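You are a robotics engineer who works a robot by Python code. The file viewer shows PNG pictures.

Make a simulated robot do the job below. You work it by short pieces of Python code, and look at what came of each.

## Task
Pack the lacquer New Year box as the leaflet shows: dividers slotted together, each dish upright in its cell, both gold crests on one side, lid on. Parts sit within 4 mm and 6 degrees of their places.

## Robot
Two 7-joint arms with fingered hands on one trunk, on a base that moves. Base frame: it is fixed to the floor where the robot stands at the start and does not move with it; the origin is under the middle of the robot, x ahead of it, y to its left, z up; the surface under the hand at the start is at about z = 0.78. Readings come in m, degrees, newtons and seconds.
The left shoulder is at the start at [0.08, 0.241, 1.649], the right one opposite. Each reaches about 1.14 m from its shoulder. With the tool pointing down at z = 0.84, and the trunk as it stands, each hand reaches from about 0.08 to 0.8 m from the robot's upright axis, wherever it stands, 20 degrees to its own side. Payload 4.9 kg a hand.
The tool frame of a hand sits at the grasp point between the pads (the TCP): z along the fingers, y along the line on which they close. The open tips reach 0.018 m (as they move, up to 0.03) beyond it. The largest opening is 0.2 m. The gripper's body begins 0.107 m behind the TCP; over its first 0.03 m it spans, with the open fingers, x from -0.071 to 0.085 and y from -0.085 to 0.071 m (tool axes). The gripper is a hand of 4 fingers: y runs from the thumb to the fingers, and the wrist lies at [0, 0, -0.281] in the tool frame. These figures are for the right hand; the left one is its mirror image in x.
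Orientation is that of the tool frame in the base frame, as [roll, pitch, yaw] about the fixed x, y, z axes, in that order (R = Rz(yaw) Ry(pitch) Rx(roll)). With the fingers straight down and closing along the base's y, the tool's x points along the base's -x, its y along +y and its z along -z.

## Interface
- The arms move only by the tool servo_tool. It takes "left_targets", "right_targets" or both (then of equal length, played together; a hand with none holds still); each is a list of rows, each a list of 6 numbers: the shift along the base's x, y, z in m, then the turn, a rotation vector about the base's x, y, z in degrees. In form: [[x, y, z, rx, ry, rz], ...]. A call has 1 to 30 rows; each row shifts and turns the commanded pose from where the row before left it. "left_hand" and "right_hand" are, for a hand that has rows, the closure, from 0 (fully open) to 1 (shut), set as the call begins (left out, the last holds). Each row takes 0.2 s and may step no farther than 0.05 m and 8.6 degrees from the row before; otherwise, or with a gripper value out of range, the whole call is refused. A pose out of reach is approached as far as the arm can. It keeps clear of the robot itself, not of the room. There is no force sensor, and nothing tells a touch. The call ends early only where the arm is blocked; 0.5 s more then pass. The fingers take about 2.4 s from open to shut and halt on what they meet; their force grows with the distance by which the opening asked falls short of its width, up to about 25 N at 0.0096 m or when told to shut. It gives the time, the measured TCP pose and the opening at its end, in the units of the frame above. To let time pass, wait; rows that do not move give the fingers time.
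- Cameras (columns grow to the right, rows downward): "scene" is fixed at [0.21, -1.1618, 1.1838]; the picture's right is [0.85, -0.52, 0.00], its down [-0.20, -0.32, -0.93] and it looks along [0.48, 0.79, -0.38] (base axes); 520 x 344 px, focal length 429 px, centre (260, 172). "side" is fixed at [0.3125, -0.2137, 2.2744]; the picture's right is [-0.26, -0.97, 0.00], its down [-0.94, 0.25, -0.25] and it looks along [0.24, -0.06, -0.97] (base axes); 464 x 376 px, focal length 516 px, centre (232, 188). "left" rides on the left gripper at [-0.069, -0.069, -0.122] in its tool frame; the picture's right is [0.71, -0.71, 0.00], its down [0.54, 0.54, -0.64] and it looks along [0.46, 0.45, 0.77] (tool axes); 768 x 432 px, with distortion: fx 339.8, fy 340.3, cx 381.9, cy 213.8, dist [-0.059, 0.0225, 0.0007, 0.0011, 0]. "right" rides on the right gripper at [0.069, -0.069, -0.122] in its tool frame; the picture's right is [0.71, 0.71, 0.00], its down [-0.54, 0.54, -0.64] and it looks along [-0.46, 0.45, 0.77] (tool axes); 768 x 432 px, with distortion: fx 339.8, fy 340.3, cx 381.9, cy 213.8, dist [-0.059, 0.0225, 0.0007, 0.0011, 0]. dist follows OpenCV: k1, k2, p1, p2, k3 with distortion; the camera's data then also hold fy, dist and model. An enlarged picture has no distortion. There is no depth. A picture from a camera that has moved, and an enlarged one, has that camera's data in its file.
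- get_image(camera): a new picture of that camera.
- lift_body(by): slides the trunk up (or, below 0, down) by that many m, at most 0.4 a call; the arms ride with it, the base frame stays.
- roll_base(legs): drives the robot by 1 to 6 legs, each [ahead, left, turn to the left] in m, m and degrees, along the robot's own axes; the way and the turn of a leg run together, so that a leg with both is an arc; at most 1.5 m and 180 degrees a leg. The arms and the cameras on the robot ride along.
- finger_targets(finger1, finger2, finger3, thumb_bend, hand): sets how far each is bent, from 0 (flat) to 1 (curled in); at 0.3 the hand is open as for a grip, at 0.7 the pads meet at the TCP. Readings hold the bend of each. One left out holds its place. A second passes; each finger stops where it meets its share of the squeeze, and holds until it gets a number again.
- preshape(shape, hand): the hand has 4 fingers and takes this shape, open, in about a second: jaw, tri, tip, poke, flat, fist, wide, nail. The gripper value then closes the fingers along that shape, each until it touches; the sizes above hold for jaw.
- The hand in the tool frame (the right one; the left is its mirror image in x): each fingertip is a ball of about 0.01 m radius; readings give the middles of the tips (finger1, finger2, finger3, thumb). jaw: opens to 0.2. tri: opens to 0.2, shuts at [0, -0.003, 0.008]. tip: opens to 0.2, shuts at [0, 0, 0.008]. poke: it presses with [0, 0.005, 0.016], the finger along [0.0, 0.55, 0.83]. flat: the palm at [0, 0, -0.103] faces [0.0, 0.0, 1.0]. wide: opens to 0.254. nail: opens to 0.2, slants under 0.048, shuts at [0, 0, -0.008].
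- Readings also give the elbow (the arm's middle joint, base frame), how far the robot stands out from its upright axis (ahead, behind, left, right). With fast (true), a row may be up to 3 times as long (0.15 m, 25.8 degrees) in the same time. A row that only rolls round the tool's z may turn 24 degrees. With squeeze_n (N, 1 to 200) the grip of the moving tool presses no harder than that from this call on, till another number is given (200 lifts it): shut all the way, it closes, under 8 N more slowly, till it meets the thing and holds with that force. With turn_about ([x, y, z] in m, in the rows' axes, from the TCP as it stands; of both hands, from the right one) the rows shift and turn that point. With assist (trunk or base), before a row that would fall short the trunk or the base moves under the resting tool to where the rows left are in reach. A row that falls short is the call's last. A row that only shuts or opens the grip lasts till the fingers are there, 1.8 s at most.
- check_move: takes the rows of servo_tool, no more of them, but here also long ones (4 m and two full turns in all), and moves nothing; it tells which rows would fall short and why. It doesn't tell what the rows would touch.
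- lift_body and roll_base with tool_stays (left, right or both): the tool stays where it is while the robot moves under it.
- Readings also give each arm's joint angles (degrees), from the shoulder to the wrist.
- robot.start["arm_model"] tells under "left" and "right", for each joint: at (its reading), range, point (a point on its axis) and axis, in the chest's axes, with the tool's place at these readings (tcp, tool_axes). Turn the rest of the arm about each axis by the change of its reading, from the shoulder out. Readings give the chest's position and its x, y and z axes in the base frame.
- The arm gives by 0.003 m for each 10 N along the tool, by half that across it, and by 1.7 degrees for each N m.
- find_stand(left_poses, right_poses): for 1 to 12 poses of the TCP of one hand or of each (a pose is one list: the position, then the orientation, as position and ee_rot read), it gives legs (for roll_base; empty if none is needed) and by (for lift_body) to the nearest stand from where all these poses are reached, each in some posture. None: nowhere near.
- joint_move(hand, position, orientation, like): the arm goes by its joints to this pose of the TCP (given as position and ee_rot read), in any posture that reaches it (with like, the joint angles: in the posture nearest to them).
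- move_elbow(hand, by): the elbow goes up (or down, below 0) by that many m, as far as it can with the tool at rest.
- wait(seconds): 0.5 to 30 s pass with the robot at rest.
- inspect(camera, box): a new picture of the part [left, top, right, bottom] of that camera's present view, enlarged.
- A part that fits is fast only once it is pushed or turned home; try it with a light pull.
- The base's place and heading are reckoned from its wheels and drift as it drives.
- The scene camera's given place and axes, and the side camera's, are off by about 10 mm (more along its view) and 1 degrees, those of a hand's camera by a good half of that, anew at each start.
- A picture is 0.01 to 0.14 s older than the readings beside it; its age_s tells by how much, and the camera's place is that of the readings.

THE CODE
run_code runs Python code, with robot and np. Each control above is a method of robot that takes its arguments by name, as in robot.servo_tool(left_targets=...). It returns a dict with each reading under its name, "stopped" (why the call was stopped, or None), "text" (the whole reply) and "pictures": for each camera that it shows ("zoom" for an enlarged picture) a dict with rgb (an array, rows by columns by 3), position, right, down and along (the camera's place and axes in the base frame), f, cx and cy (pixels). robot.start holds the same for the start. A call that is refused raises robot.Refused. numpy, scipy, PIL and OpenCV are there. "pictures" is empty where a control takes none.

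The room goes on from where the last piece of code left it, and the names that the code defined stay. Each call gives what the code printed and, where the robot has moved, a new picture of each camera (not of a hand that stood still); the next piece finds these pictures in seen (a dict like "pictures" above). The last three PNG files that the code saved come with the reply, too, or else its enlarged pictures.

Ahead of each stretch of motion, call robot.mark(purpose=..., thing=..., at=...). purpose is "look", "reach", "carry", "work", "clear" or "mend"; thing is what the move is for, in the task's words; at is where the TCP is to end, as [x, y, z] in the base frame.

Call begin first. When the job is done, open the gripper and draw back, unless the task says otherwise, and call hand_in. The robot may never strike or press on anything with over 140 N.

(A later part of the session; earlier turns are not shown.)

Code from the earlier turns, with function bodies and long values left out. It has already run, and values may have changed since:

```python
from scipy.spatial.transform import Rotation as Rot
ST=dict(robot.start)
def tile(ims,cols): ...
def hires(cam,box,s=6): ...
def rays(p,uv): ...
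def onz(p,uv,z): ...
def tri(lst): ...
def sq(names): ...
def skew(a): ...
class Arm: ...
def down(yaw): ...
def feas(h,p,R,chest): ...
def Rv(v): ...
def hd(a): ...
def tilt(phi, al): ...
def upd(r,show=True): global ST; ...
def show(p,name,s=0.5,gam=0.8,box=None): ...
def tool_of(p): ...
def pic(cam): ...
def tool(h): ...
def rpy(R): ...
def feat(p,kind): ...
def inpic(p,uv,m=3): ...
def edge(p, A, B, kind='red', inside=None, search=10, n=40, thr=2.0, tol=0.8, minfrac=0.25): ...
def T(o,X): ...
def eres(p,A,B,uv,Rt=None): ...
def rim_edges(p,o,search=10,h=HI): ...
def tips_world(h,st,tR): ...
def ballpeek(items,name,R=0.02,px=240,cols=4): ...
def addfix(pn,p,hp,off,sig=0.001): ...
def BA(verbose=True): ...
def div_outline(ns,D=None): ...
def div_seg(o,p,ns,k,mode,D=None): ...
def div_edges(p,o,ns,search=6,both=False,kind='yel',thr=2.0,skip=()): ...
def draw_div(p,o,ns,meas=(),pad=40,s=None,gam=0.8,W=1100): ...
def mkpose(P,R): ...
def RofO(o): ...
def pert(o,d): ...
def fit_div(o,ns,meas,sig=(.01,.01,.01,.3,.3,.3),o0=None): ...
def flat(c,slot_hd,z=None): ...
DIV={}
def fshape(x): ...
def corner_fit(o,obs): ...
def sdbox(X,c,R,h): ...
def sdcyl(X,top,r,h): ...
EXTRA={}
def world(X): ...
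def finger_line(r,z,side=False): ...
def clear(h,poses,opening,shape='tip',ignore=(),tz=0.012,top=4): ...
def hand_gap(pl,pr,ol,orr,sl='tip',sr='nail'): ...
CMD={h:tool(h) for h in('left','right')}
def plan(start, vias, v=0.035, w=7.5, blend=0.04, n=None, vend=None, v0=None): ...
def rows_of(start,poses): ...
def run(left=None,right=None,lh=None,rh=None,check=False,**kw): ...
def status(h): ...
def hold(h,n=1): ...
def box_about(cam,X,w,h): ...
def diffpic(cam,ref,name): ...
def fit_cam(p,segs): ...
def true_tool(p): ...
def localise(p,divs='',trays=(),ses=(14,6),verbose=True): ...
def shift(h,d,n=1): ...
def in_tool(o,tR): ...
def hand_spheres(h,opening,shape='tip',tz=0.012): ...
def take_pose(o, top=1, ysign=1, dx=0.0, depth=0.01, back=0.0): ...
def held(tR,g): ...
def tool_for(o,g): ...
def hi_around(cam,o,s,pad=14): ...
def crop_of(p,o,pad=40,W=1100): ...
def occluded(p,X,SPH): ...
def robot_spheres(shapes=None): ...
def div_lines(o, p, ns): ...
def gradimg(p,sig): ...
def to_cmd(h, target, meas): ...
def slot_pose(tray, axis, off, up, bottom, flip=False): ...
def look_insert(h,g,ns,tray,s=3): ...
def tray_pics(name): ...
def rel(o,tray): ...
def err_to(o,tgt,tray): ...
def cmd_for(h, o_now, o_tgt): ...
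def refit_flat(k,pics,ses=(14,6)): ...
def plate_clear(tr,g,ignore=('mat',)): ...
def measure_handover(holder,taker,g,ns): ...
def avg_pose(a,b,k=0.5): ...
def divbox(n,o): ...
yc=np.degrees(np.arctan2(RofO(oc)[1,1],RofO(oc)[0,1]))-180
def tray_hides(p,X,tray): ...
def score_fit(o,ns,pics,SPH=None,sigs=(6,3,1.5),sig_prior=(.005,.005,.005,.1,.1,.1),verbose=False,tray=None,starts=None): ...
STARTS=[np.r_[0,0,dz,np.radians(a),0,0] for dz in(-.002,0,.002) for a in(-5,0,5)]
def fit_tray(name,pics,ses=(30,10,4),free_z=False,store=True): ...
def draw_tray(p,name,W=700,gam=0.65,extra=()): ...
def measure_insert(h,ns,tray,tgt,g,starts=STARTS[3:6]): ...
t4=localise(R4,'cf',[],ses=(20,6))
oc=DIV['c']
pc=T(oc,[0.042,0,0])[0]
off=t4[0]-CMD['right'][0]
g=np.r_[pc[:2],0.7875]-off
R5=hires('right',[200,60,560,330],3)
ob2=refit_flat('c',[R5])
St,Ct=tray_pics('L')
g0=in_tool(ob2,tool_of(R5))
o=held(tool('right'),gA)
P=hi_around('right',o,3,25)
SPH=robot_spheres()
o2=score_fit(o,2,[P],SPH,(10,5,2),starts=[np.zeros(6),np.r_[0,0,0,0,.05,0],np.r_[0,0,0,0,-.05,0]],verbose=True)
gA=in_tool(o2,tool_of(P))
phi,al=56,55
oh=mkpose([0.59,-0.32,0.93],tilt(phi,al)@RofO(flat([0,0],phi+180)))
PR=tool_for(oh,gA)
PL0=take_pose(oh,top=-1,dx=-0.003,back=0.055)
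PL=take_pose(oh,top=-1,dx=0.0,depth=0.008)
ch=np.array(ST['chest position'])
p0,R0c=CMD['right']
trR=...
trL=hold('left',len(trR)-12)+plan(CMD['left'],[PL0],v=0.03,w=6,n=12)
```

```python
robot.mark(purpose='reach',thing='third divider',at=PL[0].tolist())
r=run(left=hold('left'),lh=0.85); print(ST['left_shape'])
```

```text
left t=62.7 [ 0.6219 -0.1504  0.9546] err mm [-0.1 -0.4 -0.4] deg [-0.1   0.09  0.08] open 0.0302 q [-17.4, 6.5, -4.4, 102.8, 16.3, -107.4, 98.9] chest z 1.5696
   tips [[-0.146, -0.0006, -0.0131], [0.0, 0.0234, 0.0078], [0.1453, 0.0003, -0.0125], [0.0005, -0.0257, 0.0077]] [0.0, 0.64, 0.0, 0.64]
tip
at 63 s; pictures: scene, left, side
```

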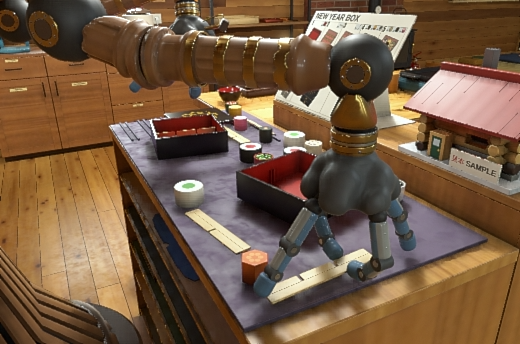

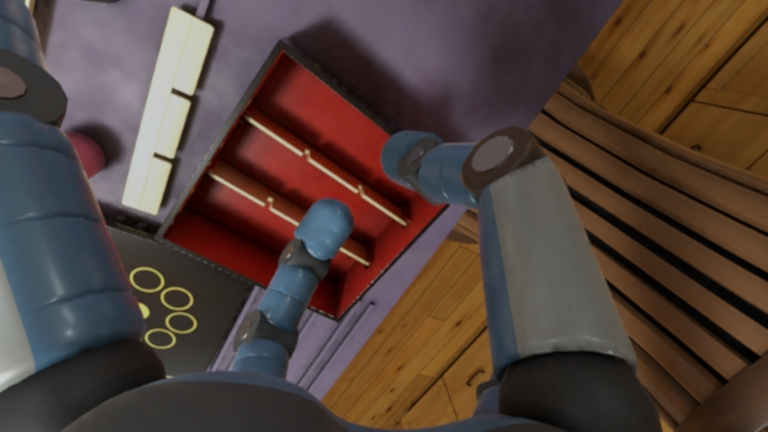

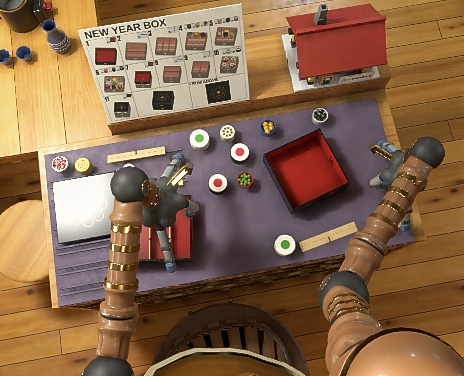

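```python
robot.mark(purpose='carry',thing='third divider',at=PR[0].tolist())
r=run(left=trL,right=trR)
def measure_handover(holder,taker,g,ns):
    o=held(tool(holder),g); SPH=robot_spheres()
    Ph=hi_around(holder,o,3,25); Pt=hi_around(taker,o,3,25); Sx=hi_around('side',o,6); Cx=hi_around('scene',o,6)
    for p in(Sx,Cx): p['blur']=0.6
    oH=score_fit(o,ns,[Ph],SPH,(10,5,2),(.005,.005,.005,.15,.15,.1),starts=[np.zeros(6),np.r_[0,0,-.002,0,.06,0],np.r_[0,0,-.002,0,-.06,0]])
    st=[np.r_[0,0,dz,np.radians(a),0,0] for dz in(-.0015,0,.0015) for a in(-2,2)]
    oW=score_fit(oH,ns,[Sx,Cx],SPH,(3,1.5),(.003,.003,.003,.04,.03,.03),starts=st); oT=score_fit(oW,ns,[Pt],SPH,(5,2),(.003,.003,.003,.02,.02,.02),starts=st[::2])
    for n,oo in(('prior',o),('holder',oH),('fixed',oW),('taker',oT)): print(n,oo[:3],np.degrees(Rot.from_matrix(RofO(oH).T@RofO(oo)).as_rotvec()).round(2))
    print(in_tool(oH,tool_of(Ph)))
    tile([draw_div(Ph,oH,ns,[],pad=60,W=700),draw_div(Pt,oT,ns,[],pad=60,W=700)],2).save('z1.png')
    tile([draw_div(p,oW,ns,[],pad=40,W=500) for p in(Sx,Cx)],2).save('z2.png')
    return oH,oW,oT,tool_of(Ph),tool_of(Pt)
oH,oW,oT,mH,mT=measure_handover('right','left',gA,2)
```

```text
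left t=68.5 [ 0.6146 -0.2899  0.9846] err mm [ 0.3 -0.5 -1.1] deg [0.19 0.12 0.31] open 0.0301 q [-22.4, 17.2, -4.9, 87.3, 37.7, -105.3, 93.3] chest z 1.5692
   tips [[-0.146, -0.0006, -0.0131], [0.0, 0.0234, 0.0078], [0.1453, 0.0003, -0.0125], [0.0005, -0.0257, 0.0077]] [0.0, 0.64, 0.0, 0.64]
right t=68.5 [ 0.5539 -0.2965  0.932 ] err mm [-0.4  0.1  2.3] deg [-0.06  0.13 -0.27] open 0.0251 q [11.5, -27.4, 6.3, 114.5, 57.0, -70.2, -82.3] chest z 1.5692
   tips [[0.1211, -0.0002, 0.0043], [-0.0004, 0.0222, -0.0082], [-0.1316, -0.0001, -0.0017], [0.0001, -0.0219, -0.0081]] [0.22, 0.71, 0.14, 0.6]
prior [ 0.5895 -0.32    0.9322] [-2.09  1.3  -0.43]
holder [ 0.5888 -0.32    0.9322] [0. 0. 0.]
fixed [ 0.5894 -0.3187  0.932 ] [-2.94  0.66  0.12]
taker [ 0.5885 -0.3198  0.9318] [-3.15  0.52  0.06]
(array([-0.042 ,  0.0003,  0.0032]), array([[ 0.9953, -0.0109, -0.0967],
       [-0.0066, -0.999 ,  0.0444],
       [-0.0971, -0.0435, -0.9943]]))
at 69 s; pictures: scene, right, left, side, z1.png, z2.png
```

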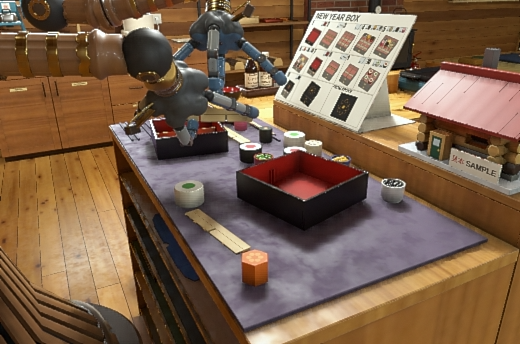

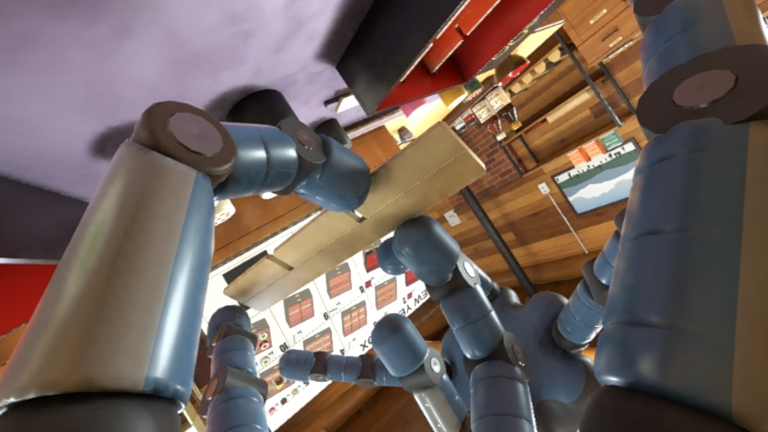

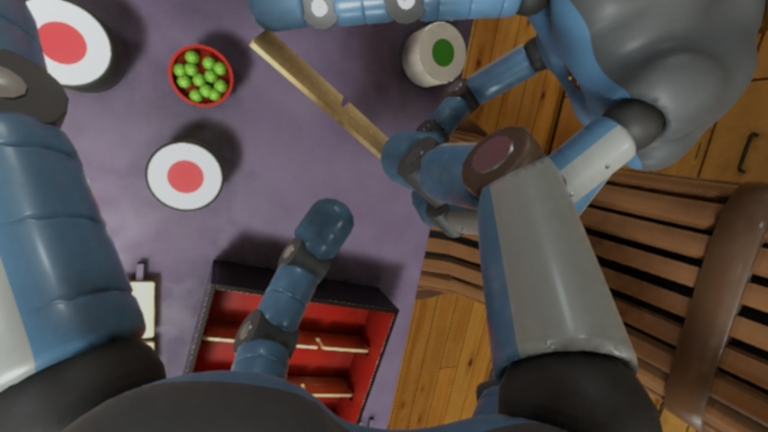

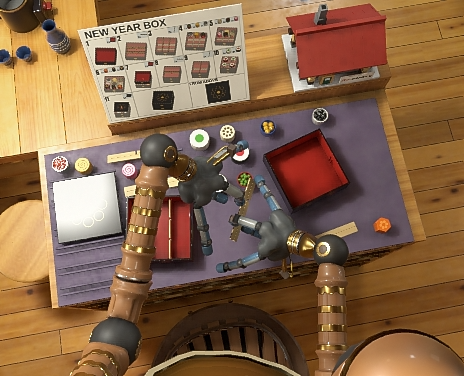

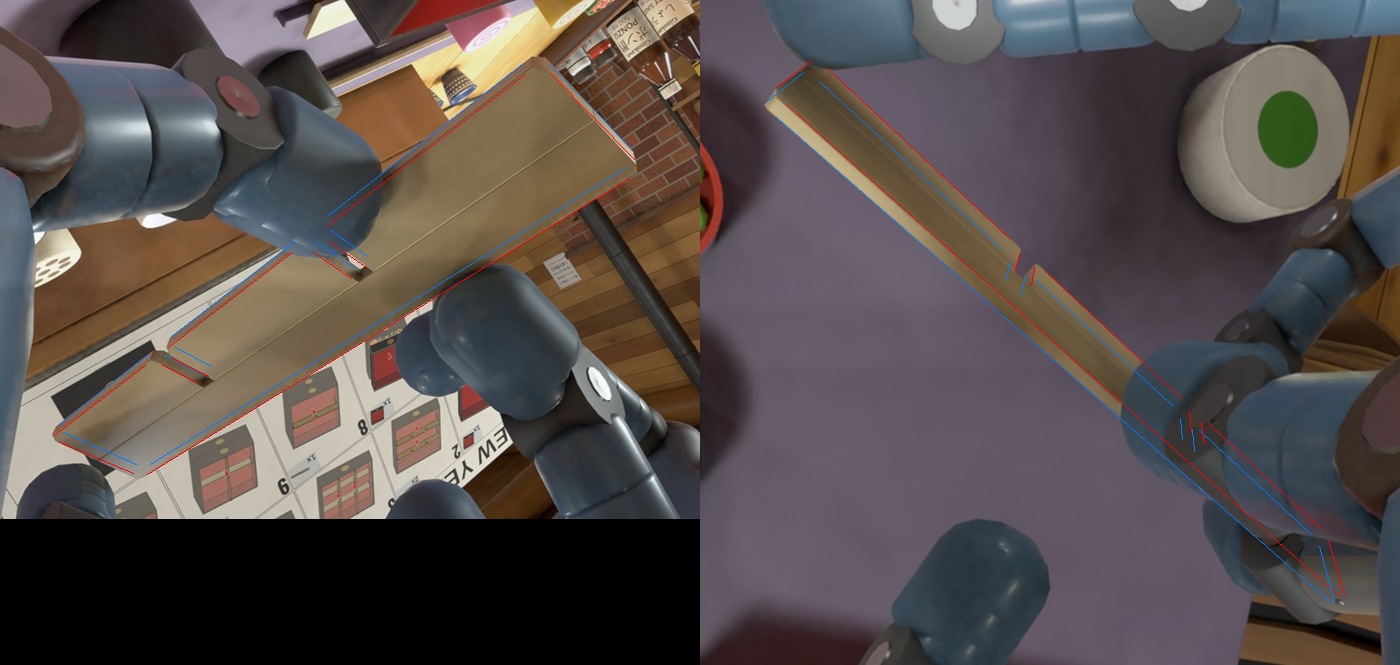

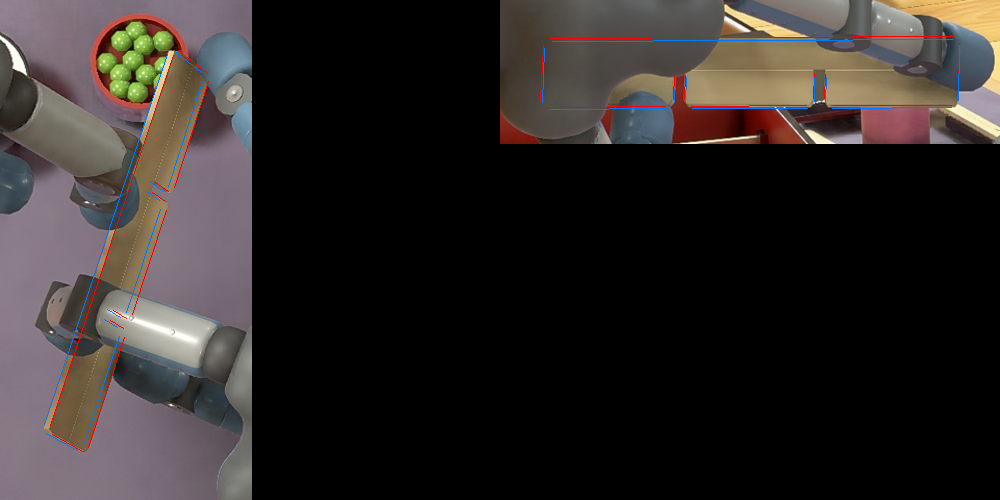

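```python
def take(taker,oT,oW,mT,mH,top,ysign,dx,depth,ns,thing):
    oU=avg_pose(oT,oW); oU[:3]=oT[:3]
    PL=take_pose(oU,top,ysign,dx,depth); PLb=take_pose(oU,top,ysign,dx,depth,0.028)
    robot.mark(purpose='reach',thing=thing,at=PL[0].tolist())
    run(**{taker:plan(CMD[taker],[to_cmd(taker,PLb,mT),to_cmd(taker,PL,mT)],v=0.02,w=4,blend=0.012,vend=0.001)})
    Pt=hi_around(taker,oU,3,25); SPH=robot_spheres(); o3=score_fit(oU,ns,[Pt],SPH,(5,2),starts=STARTS[3:6]); g3=in_tool(o3,tool_of(Pt)); print(g3)
    g=None
    if abs(g3[0][1])<0.002 and abs(g3[0][2]-(0.023-depth))<0.003:
        run(**{taker:hold(taker),taker[0]+'h':1.0},squeeze_n=200)
        Pt=hi_around(taker,o3,3,25); SPH=robot_spheres(); o3=score_fit(o3,ns,[Pt],SPH,(5,2),starts=STARTS[3:6]); g=in_tool(o3,tool_of(Pt)); print(g)
    draw_div(Pt,o3,ns,[],pad=90,W=800).save('z1.png')
    return g,o3
gL,o3=take('left',oT,oW,mT,mH,-1,1,-0.001,0.009,2,'third divider')
```

```text
left t=70.0 [ 0.5941 -0.3138  0.9447] err mm [ 0.7 -0.6  0.1] deg [-0.3   0.02  0.1 ] open 0.0301 q [-24.6, 15.3, -6.1, 84.4, 36.6, -99.2, 92.9] chest z 1.5692
   tips [[-0.146, -0.0006, -0.0131], [0.0, 0.0234, 0.0078], [0.1453, 0.0003, -0.0125], [0.0005, -0.0257, 0.0077]] [0.0, 0.64, 0.0, 0.64]
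(array([0.    , 0.0004, 0.0159]), array([[ 0.9998,  0.0128, -0.0126],
       [-0.0126,  0.0019, -0.9999],
       [-0.0128,  0.9999,  0.002 ]]))
left t=71.9 [ 0.5939 -0.3143  0.9444] err mm [ 0.5 -1.1 -0.1] deg [-0.3   0.01  0.11] open 0.0001 q [-24.7, 15.3, -6.1, 84.4, 36.6, -99.1, 92.9] chest z 1.5692
   tips [[-0.1347, -0.0005, -0.0047], [0.0001, 0.0085, 0.0074], [0.1346, -0.0003, -0.0037], [0.0, -0.0081, 0.0066]] [0.13, 0.7, 0.13, 0.71]
(array([0.0002, 0.    , 0.0137]), array([[ 0.9991,  0.033 , -0.0271],
       [-0.0267, -0.0143, -0.9995],
       [-0.0334,  0.9994, -0.0134]]))
at 72 s; pictures: scene, left, side, z1.png
```

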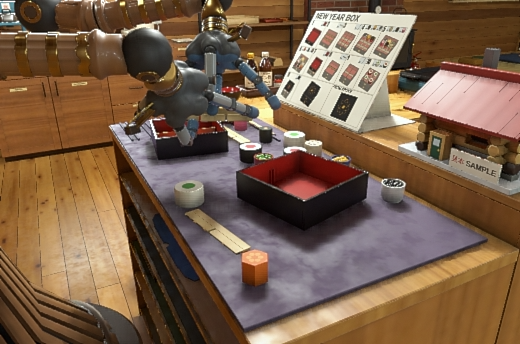

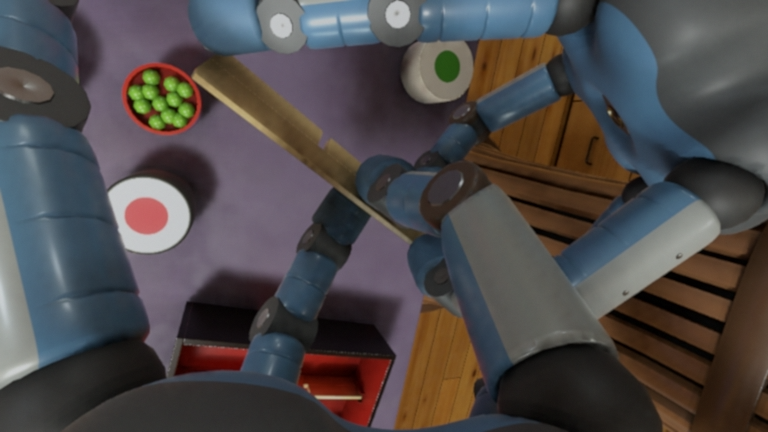

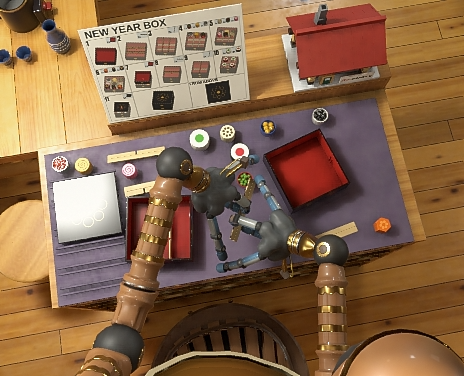

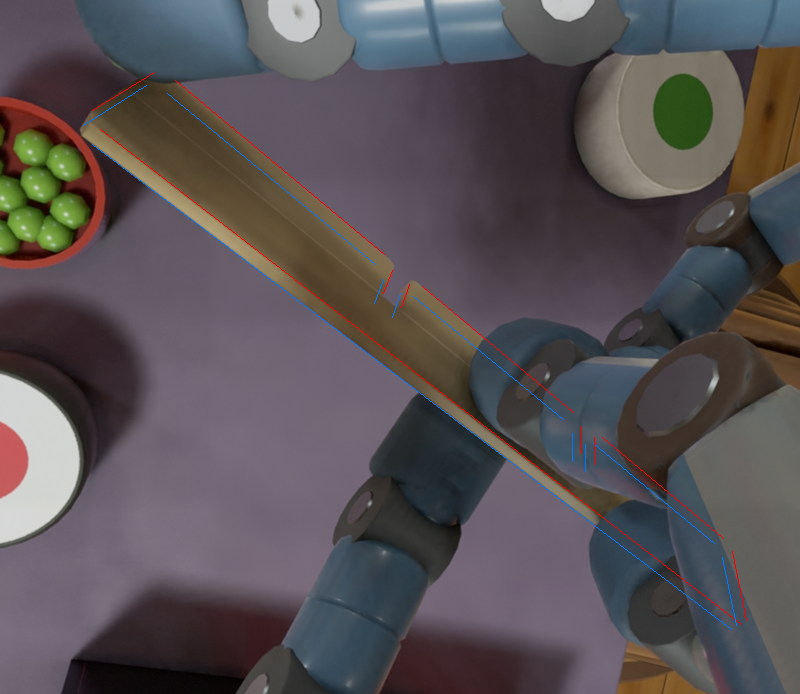

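```python
EXTRA.pop('div_c',None)
tgtf=lambda b,off=-0.02935:slot_pose('L','y',off,False,b)
tgt=tgtf(0.008); PLs=tool_for(tgt,gL); print(PLs[0],rpy(PLs[1]),PLs[1][:,1])
print(clear('left',[tool_for(tgtf(-0.053),gL)],0.003,'tipin',tz=0.008,top=5),clear('left',[tool_for(tgtf(-0.053),gL)],0.022,'tip',tz=0.008,top=5))
robot.mark(purpose='clear',thing='third divider',at=[0.65,-0.47,0.96])
r=run(right=hold('right'),rh=0.79)
p0,R0c=CMD['right']; PW=(np.array([0.66,-0.48,0.96]),tilt(80,25)@down(80))
trR=plan(CMD['right'],[(p0-0.06*R0c[:,2],R0c),PW],v=0.035,w=6,blend=0.03)
trL=hold('left',3)+plan(CMD['left'],[(PLs[0]+[0,-0.02,0.05],Rv([0,0,8])@PLs[1]),PLs],v=0.03,w=7,blend=0.04)
trR2=trR+[trR[-1]]*20
print(len(trR),len(trL),clear('right',trR,0.042,'nail'),clear('left',trL,0.003,'tipin'),plate_clear(trL,gL),[hand_gap(a,b,0.003,0.042,'tipin','nail')[0] for a,b in list(zip(trL,trR2))[:12]])
```

```text
[ 0.5908 -0.0737  0.8824] [179.1791   1.8904  74.8559] [ 0.9653 -0.2608  0.0143]
[('lid', np.float64(8.2), 'f0', 0), ('L', np.float64(8.4), 'f0', 0), ('mat', np.float64(13.7), 'f3', 0), ('in1', np.float64(15.1), 'f3', 0), ('in2', np.float64(15.7), 'f1', 0)] [('L', np.float64(6.7), 'f3', 0), ('lid', np.float64(12.1), 'f0', 0), ('mat', np.float64(13.6), 'f3', 0), ('in1', np.float64(14.8), 'f3', 0), ('in2', np.float64(15.5), 'f1', 0)]
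right t=73.4 [ 0.5538 -0.2969  0.9319] err mm [-0.6 -0.3  2.3] deg [-0.07  0.14 -0.33] open 0.0415 q [11.5, -27.4, 6.3, 114.5, 57.0, -70.2, -82.3] chest z 1.5692
   tips [[0.1411, 0.0003, -0.0096], [-0.0006, 0.0305, -0.0078], [-0.1451, 0.0003, -0.0119], [-0.0001, -0.0301, -0.0078]] [0.0, 0.67, 0.0, 0.57]
11 17 [('G1', np.float64(63.5), 'f3', 0), ('U', np.float64(72.0), 'f3', 5), ('mat', np.float64(96.7), 'f3', 0), ('house', np.float64(108.3), 'f2', 10)] [('L', np.float64(35.4), 'f0', 16), ('in1', np.float64(43.4), 'f3', 16), ('in2', np.float64(43.5), 'f1', 16), ('lid', np.float64(58.9), 'f0', 16)] (np.float64(0.008), 'L', 16) [np.float64(16.9), np.float64(18.5), np.float64(12.7), np.float64(6.7), np.float64(36.6), np.float64(55.2), np.float64(56.7), np.float64(68.2), np.float64(91.4), np.float64(117.6), np.float64(142.7), np.float64(165.7)]
at 73 s; pictures: scene, right, side
```

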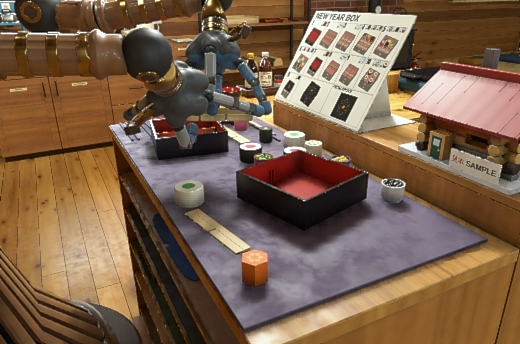

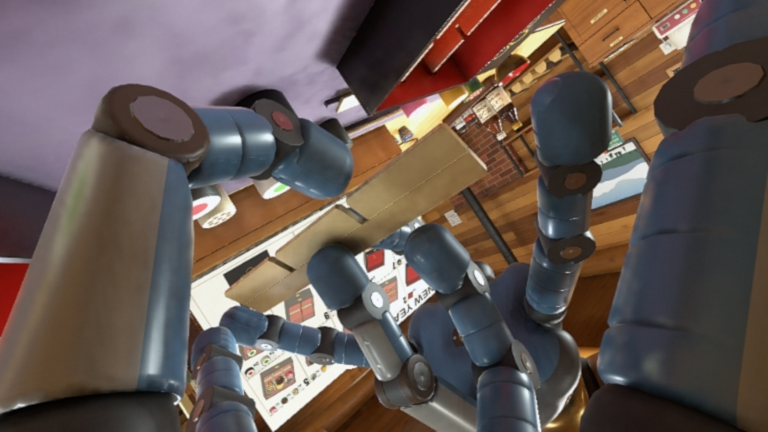

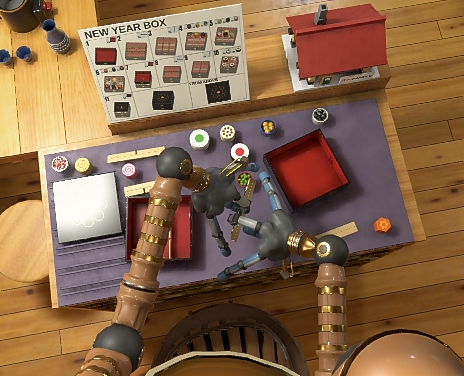

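```python
trR=plan(CMD['right'],[(p0-0.10*R0c[:,2],R0c),PW],v=0.035,w=6,blend=0.04); trR2=trR+[trR[-1]]*20
print([float(hand_gap(a,b,0.003,0.042,'tipin','nail')[0]) for a,b in list(zip(trL,trR2))[:12]])
robot.mark(purpose='carry',thing='third divider',at=PLs[0].tolist())
r=run(left=trL,right=trR)
o,oF,oC,tl=measure_insert('left',2,'L',lambda:tgtf(0.008),gL)
```

```text
[16.9, 18.6, 30.9, 42.1, 48.4, 65.2, 70.6, 73.9, 87.3, 111.7, 139.1, 165.7]
left t=77.4 [ 0.5904 -0.0735  0.8845] err mm [-0.4  0.2  2.1] deg [-0.05  0.22  0.09] open 0.0001 q [-9.8, -2.0, -11.7, 103.9, 1.5, -100.9, 6.8] chest z 1.5694
   tips [[-0.1156, -0.0009, 0.0057], [0.0001, 0.0085, 0.0074], [0.1202, -0.0004, 0.0053], [0.0, -0.0081, 0.0066]] [0.26, 0.7, 0.23, 0.71]
right t=77.4 [ 0.6598 -0.4814  0.9608] err mm [-0.2 -1.4  0.8] deg [ 0.13 -0.28 -0.17] open 0.0416 q [-0.1, 8.2, 28.6, 100.6, 22.0, -113.8, -100.1] chest z 1.5694
   tips [[0.1465, 0.0001, -0.0133], [-0.0006, 0.0305, -0.0078], [-0.1456, -0.0002, -0.0127], [-0.0001, -0.0301, -0.0078]] [0.0, 0.67, 0.0, 0.57]
tray L [ 0.6195 -0.0809  0.8457] moved mm [ 0.07 -0.   -0.01] deg 0.01 [('si+x', 0.3), ('si-y', 0.1), ('si-x', 0.5), ('sc+x', 0.3), ('sc-y', 0.4), ('sc-x', 0.4), ('sc+y', 0.4)]
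dl [-0.3 -0.2 -0.8] [0.01 0.   0.01] n 4 res 0.19 0.4
rigid (array([-0.87, -0.15,  1.31]), array([-0.09,  0.21,  0.1 ]))
fixed (array([-1.42, -4.03,  2.46]), array([-1.84,  1.44, -1.06]))
all (array([-0.9 , -0.15,  1.32]), array([-1.22,  0.57, -1.08]))
at 77 s; pictures: scene, right, left, side, z1.png, z2.png
```

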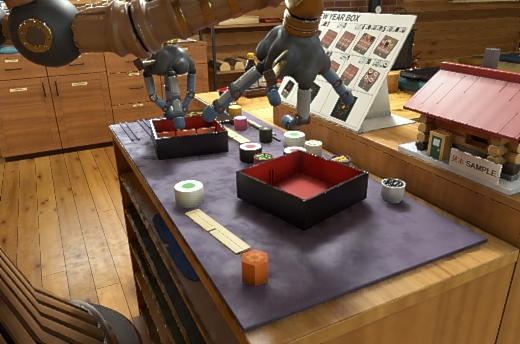

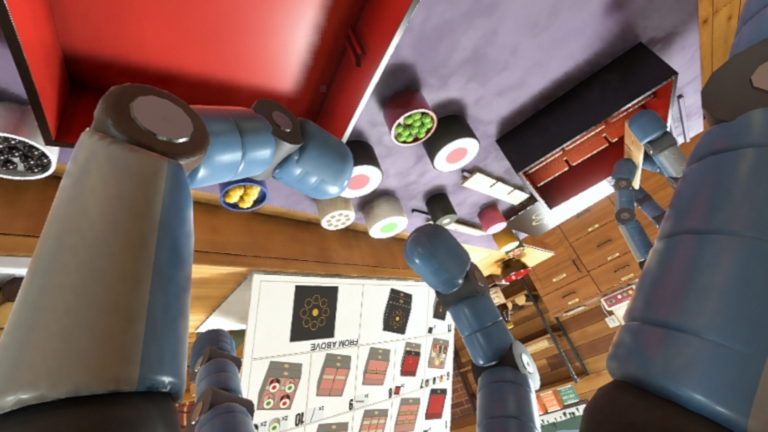

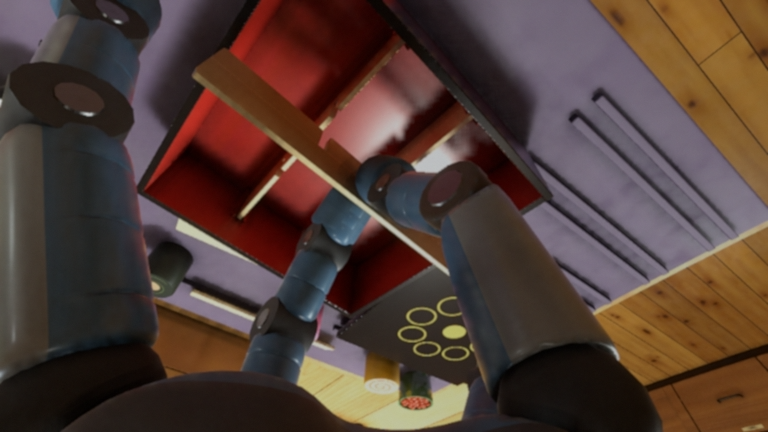

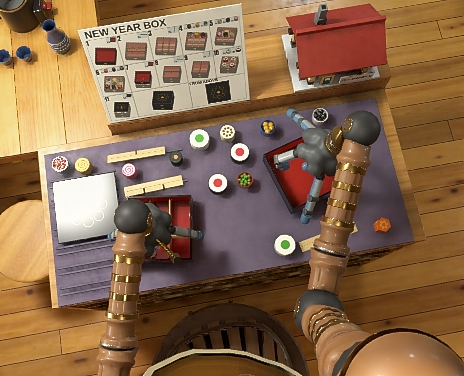

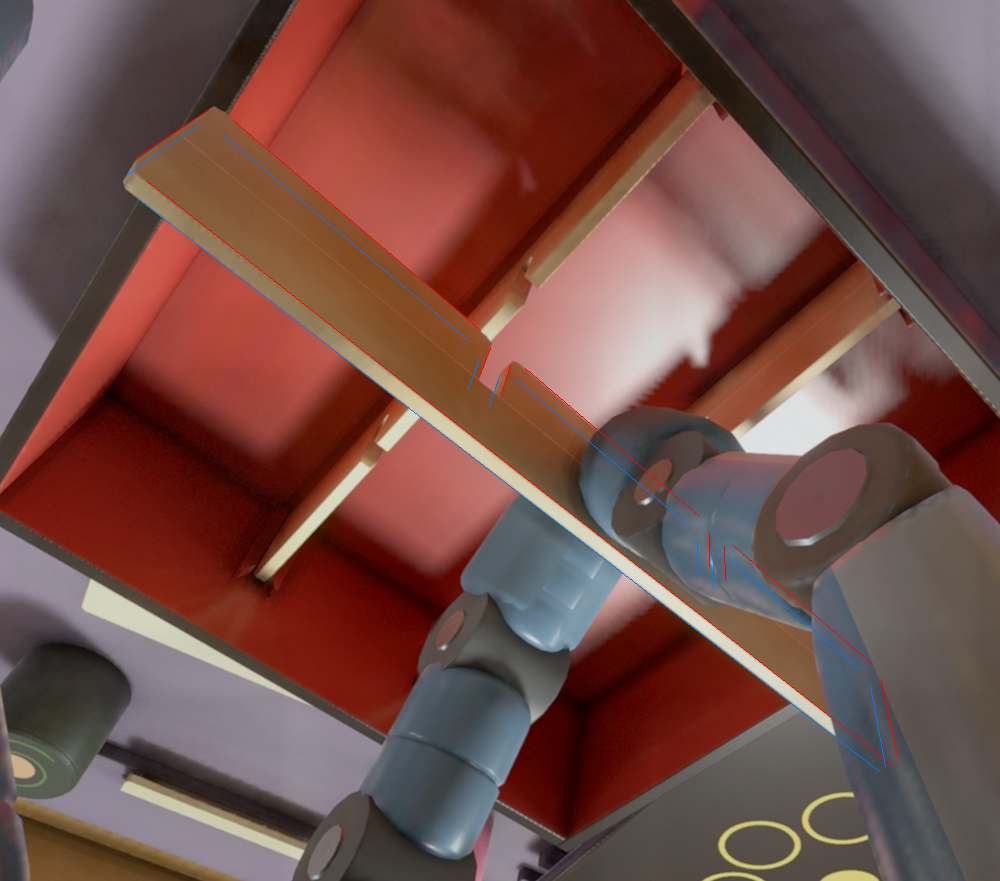

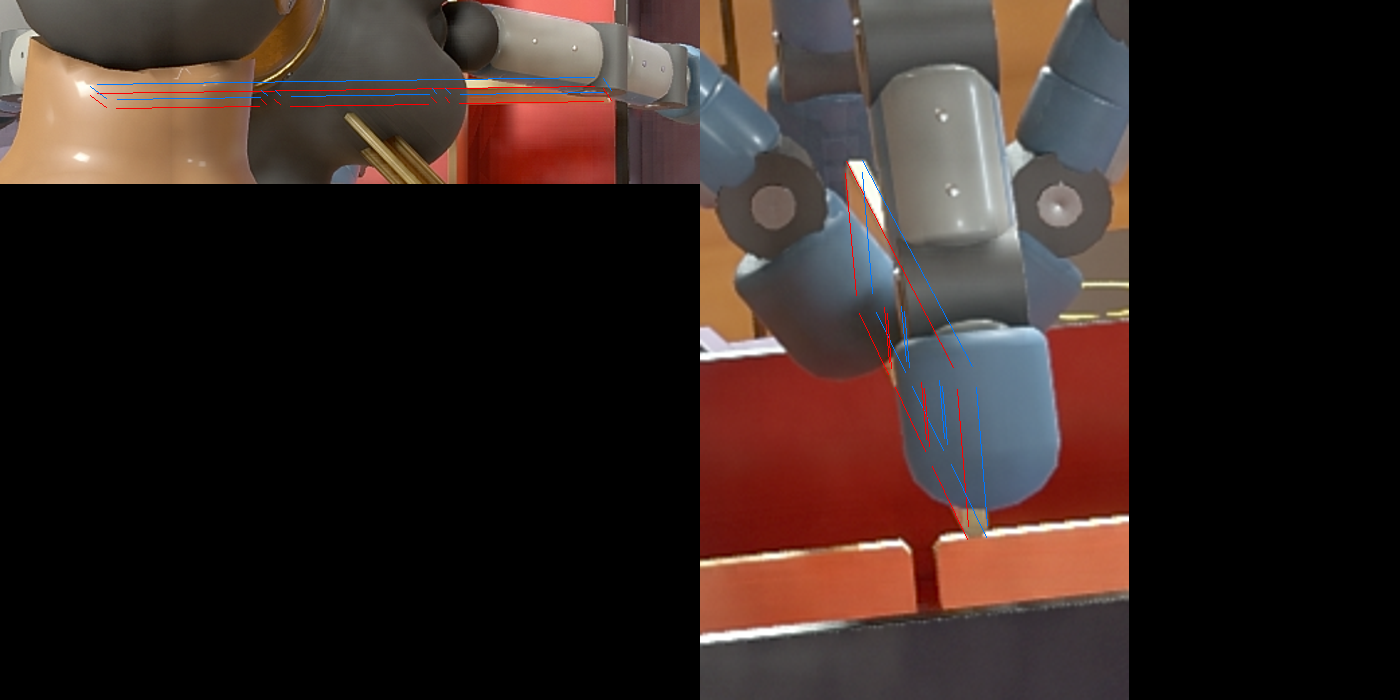

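```python
r=upd(robot.finger_targets(finger1=0.0,finger3=0.0,hand='left')); print(ST['left_fingertips'])
gL=in_tool(oC,tl)
c1,c2=cmd_for('left',oC,tgtf(0.004)),cmd_for('left',oC,tgtf(-0.018))
robot.mark(purpose='work',thing='third divider',at=(c2[0]-[0,0,0.035]).tolist())
r=run(left=plan(CMD['left'],[c1,c2],v=0.006,w=1,blend=0.001,v0=0.001,vend=0.001))
o,oF,oC,tl=measure_insert('left',2,'L',lambda:tgtf(-0.018),gL)
```

```text
[[-0.1357, 0.0007, -0.0069], [0.0001, 0.0085, 0.0074], [0.1355, 0.0007, -0.006], [0.0, -0.0081, 0.0066]]
left t=80.0 [ 0.5905 -0.0753  0.8559] err mm [-1.  -1.3  0.8] deg [-0.14  0.14 -0.04] open 0.1249 q [-10.2, -2.5, -12.1, 100.5, 0.1, -96.4, 8.1] chest z 1.5694
   tips [[-0.1394, -0.0001, -0.0093], [0.0001, 0.0085, 0.0074], [0.1383, -0.0001, -0.0076], [0.0, -0.0081, 0.0066]] [0.1, 0.7, 0.11, 0.71]
tray L [ 0.6196 -0.0809  0.8457] moved mm [ 0.01 -0.   -0.01] deg 0.01 [('si+x', 0.3), ('si-y', 0.1), ('si-x', 0.6), ('sc+x', 0.3), ('sc-y', 0.3), ('sc-x', 0.4), ('sc+y', 0.4)]
dl [-0.1  1.  -0.7] [ 0.   -0.07 -0.03] n 4 res 0.21 0.4
rigid (array([-0.06, -0.41, -1.14]), array([-0.05, -0.17, -0.19]))
fixed (array([ 1.72, -6.16, -6.73]), array([-5.42,  0.46, -2.47]))
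all (array([ 4.03, -6.39, -7.5 ]), array([-6.87,  0.29, -4.4 ]))
at 80 s; pictures: scene, left, side, z1.png, z2.png
```

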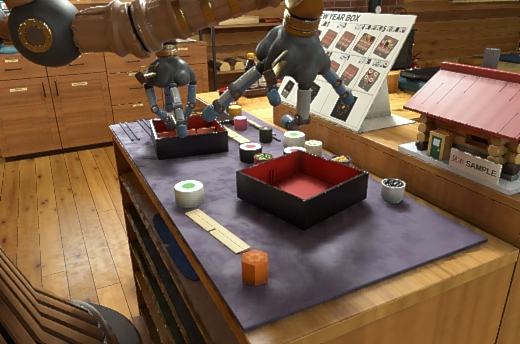

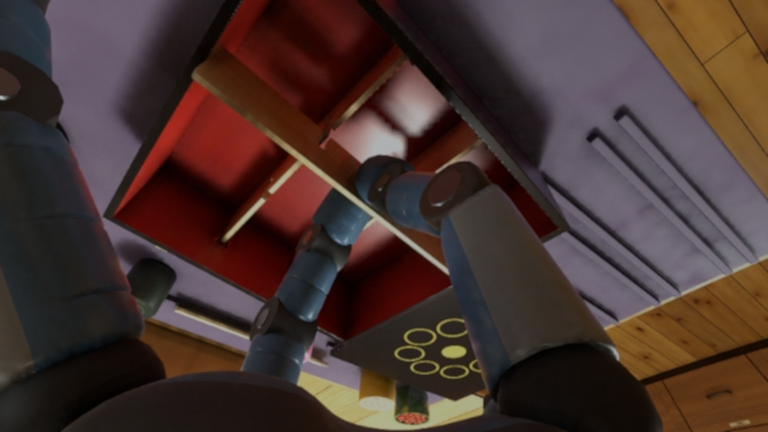

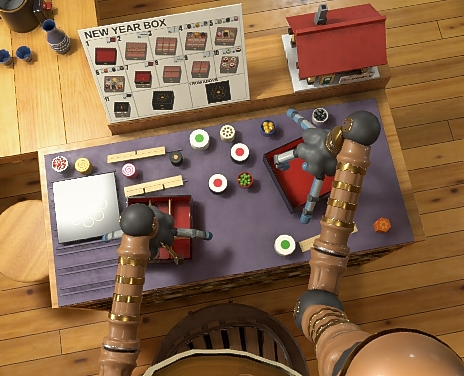

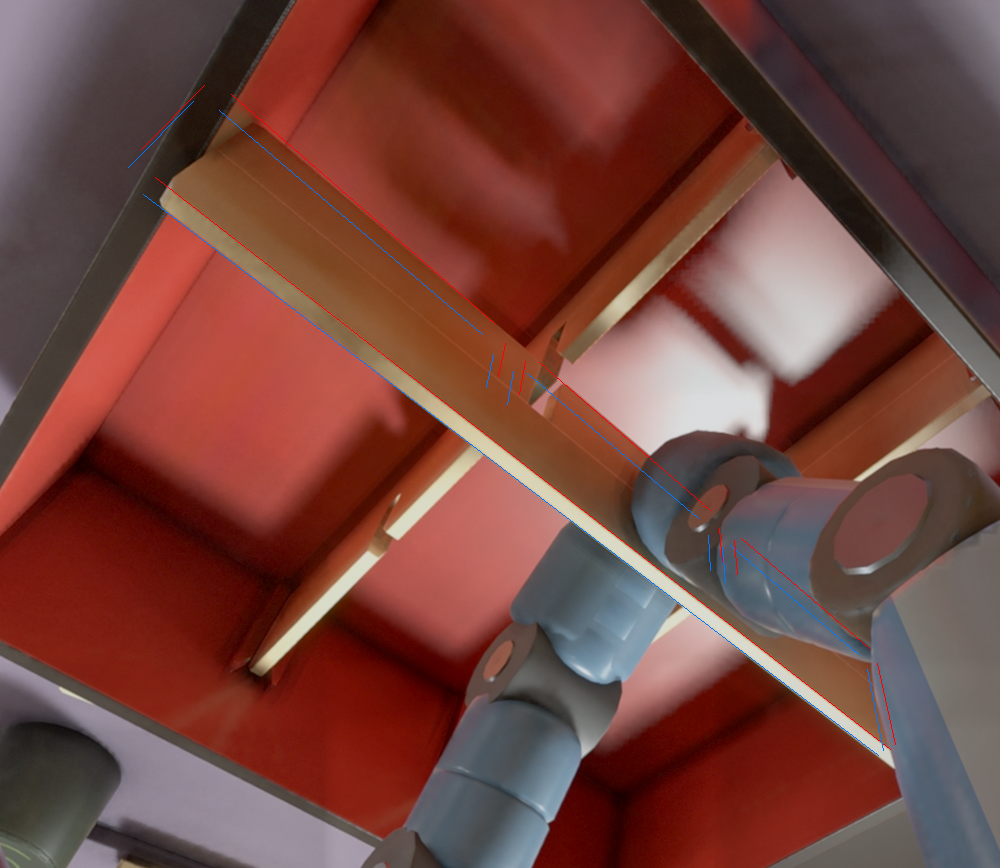

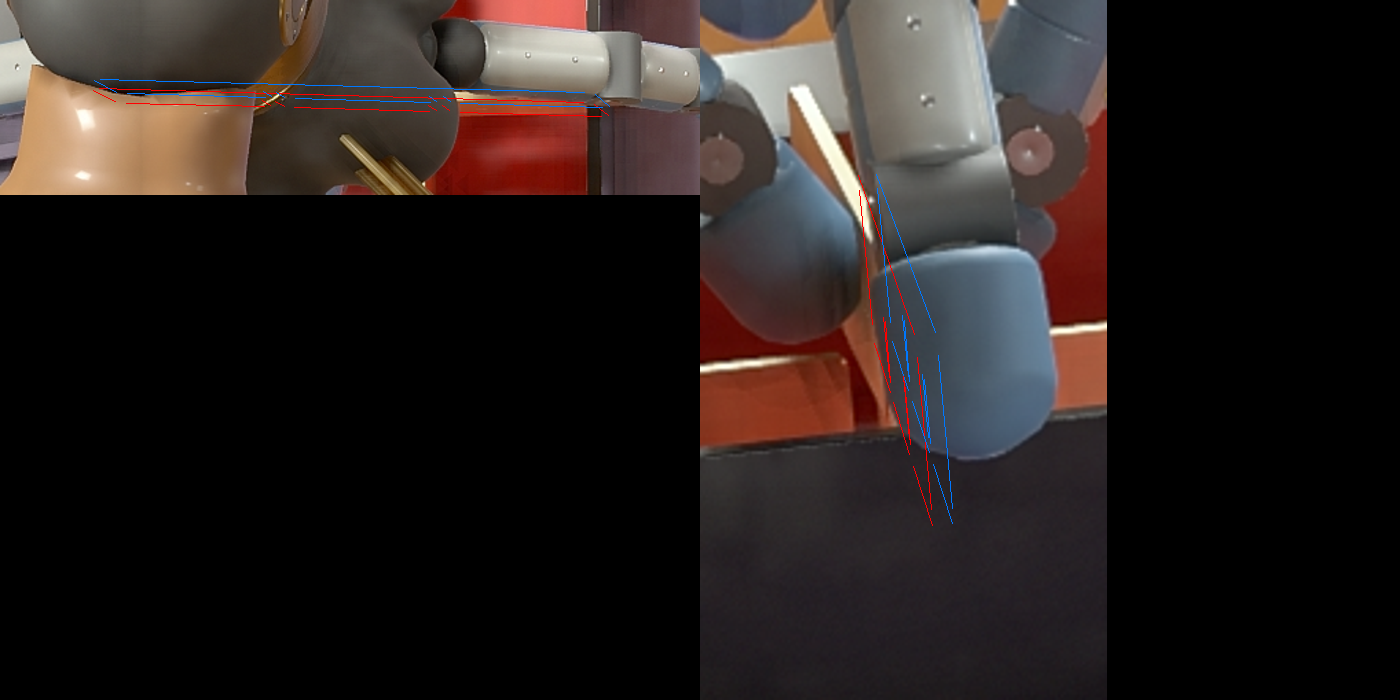

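```python
def measure_insert(h,ns,tray,tgt,g,tight=True):
    St,Ct=tray_pics(tray); fit_tray(tray,[St,Ct])
    o,P,Sx,Cx=look_insert(h,g,ns,tray)
    tl=localise(P,trays=[tray],ses=(20,8,4)); SPH=robot_spheres(); o=held(tl,g); tg=tgt()
    pr=(.0006,.0006,.0006,.02,.008,.008) if tight else (.002,.002,.002,.06,.03,.03)
    oA=score_fit(o,ns,[P],SPH,(4,2),pr,tray=tray,starts=[np.zeros(6)] if tight else STARTS[3:6]); oC=score_fit(oA,ns,[P,Sx,Cx],SPH,(3,1.5),pr,tray=tray)
    for n,oo in(('rigid',o),('hand',oA),('all',oC)): print(n,err_to(oo,tg,tray))
    draw_div(P,oC,ns,[],pad=110,W=1000,gam=0.6).save('z1.png')
    tile([draw_div(p,oC,ns,[],pad=60,W=700) for p in(Sx,Cx)],2).save('z2.png')
    return o,oA,oC,tl
o,oA,oC,tl=measure_insert('left',2,'L',lambda:tgtf(-0.018),gL)
```

```text
tray L [ 0.6196 -0.0809  0.8457] moved mm [ 0.    0.01 -0.01] deg 0.0 [('si+x', 0.3), ('si-y', 0.1), ('si-x', 0.6), ('sc+x', 0.3), ('sc-y', 0.3), ('sc-x', 0.4), ('sc+y', 0.4)]
dl [-0.1  1.  -0.7] [ 0.   -0.07 -0.02] n 4 res 0.19 0.3
rigid (array([-0.06, -0.41, -1.14]), array([-0.05, -0.17, -0.18]))
hand (array([ 0.17, -0.46, -1.25]), array([-0.39, -0.6 , -0.33]))
all (array([ 0.19, -0.38, -1.34]), array([-0.71, -0.43, -0.47]))
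at 80 s; pictures: z1.png, z2.png
```

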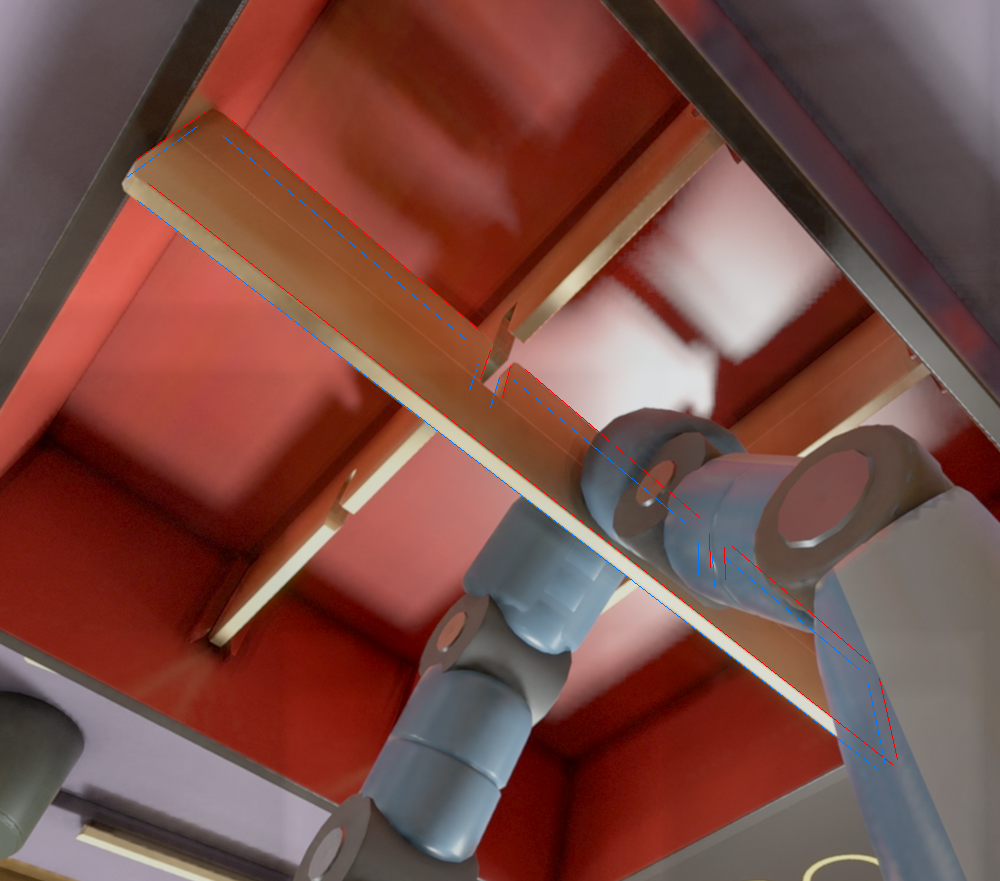

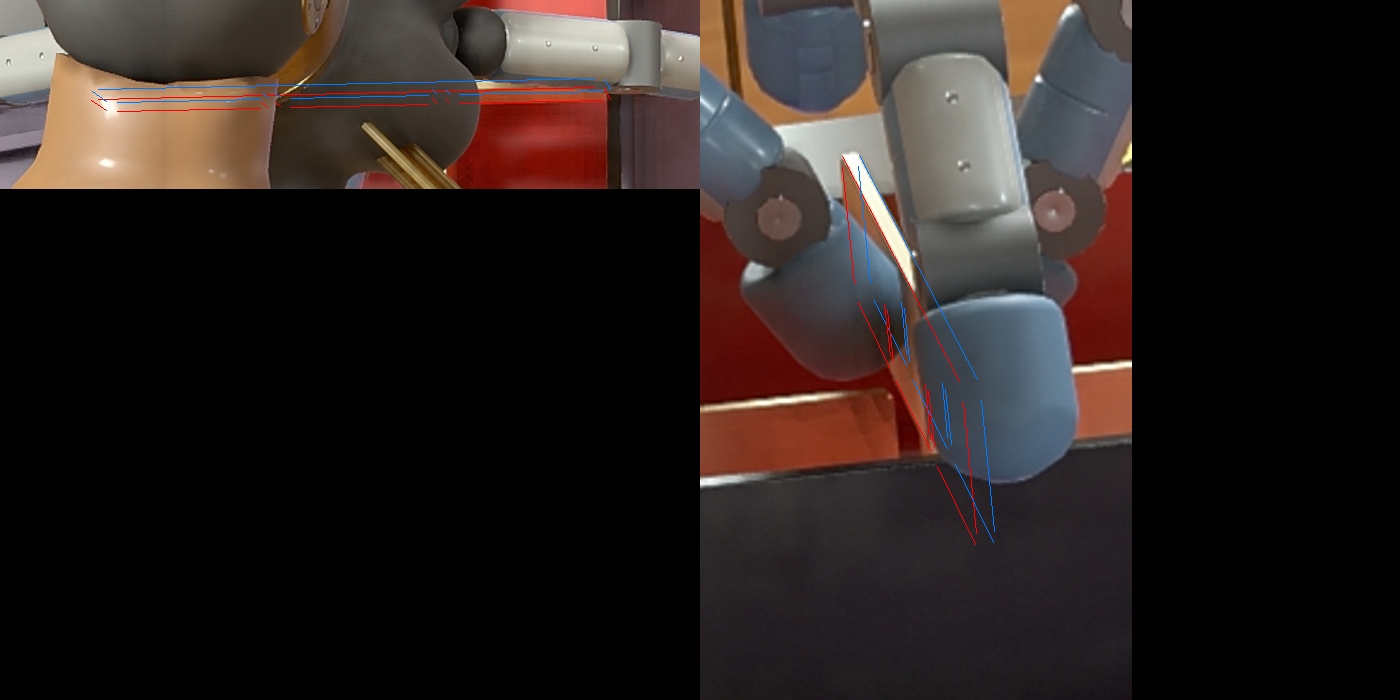

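```python
oM=avg_pose(o,oC,0.6)
tr=plan(CMD['left'],[cmd_for('left',oM,tgtf(-0.021)),cmd_for('left',oM,tgtf(-0.0525))],v=0.005,w=1,blend=0.001,v0=0.001,vend=0.001)
print(clear('left',tr,0.003,'tip',tz=0.008))
r=run(left=tr)
o,oA,oC,tl=measure_insert('left',2,'L',lambda:tgtf(-0.053),gL)
```

```text
[('L', np.float64(9.5), 'f3', 7), ('mat', np.float64(14.1), 'f3', 7), ('in1', np.float64(15.4), 'f3', 7), ('in2', np.float64(16.2), 'f1', 7)]
left t=82.1 [ 0.5911 -0.0733  0.8218] err mm [-0.4  0.4 -0.1] deg [ 0.1   0.14 -0.01] open 0.1249 q [-10.3, -2.3, -12.2, 95.6, -0.4, -92.3, 8.8] chest z 1.5694
   tips [[-0.1394, -0.0001, -0.0093], [0.0001, 0.0085, 0.0074], [0.1383, -0.0001, -0.0076], [0.0, -0.0081, 0.0066]] [0.1, 0.7, 0.11, 0.71]
tray L [ 0.6196 -0.0807  0.8457] moved mm [0.03 0.18 0.01] deg -0.06 [('si+x', 0.5), ('si-y', 0.7), ('si-x', 0.6), ('si+y', 1.0), ('sc+x', 0.4), ('sc-y', 0.5), ('sc-x', 0.1), ('sc+y', 0.7)]
dl [-0.7  0.3 -0.1] [-0.01 -0.08 -0.02] n 4 res 0.2 0.4
rigid (array([-0.4 ,  0.87,  0.45]), array([0.62, 0.19, 0.27]))
hand (array([-0.28,  0.92,  0.51]), array([ 0.33, -0.21,  0.12]))
all (array([-0.45,  0.98,  0.78]), array([ 0.16, -0.25,  0.05]))
at 82 s; pictures: scene, left, side, z1.png, z2.png
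```

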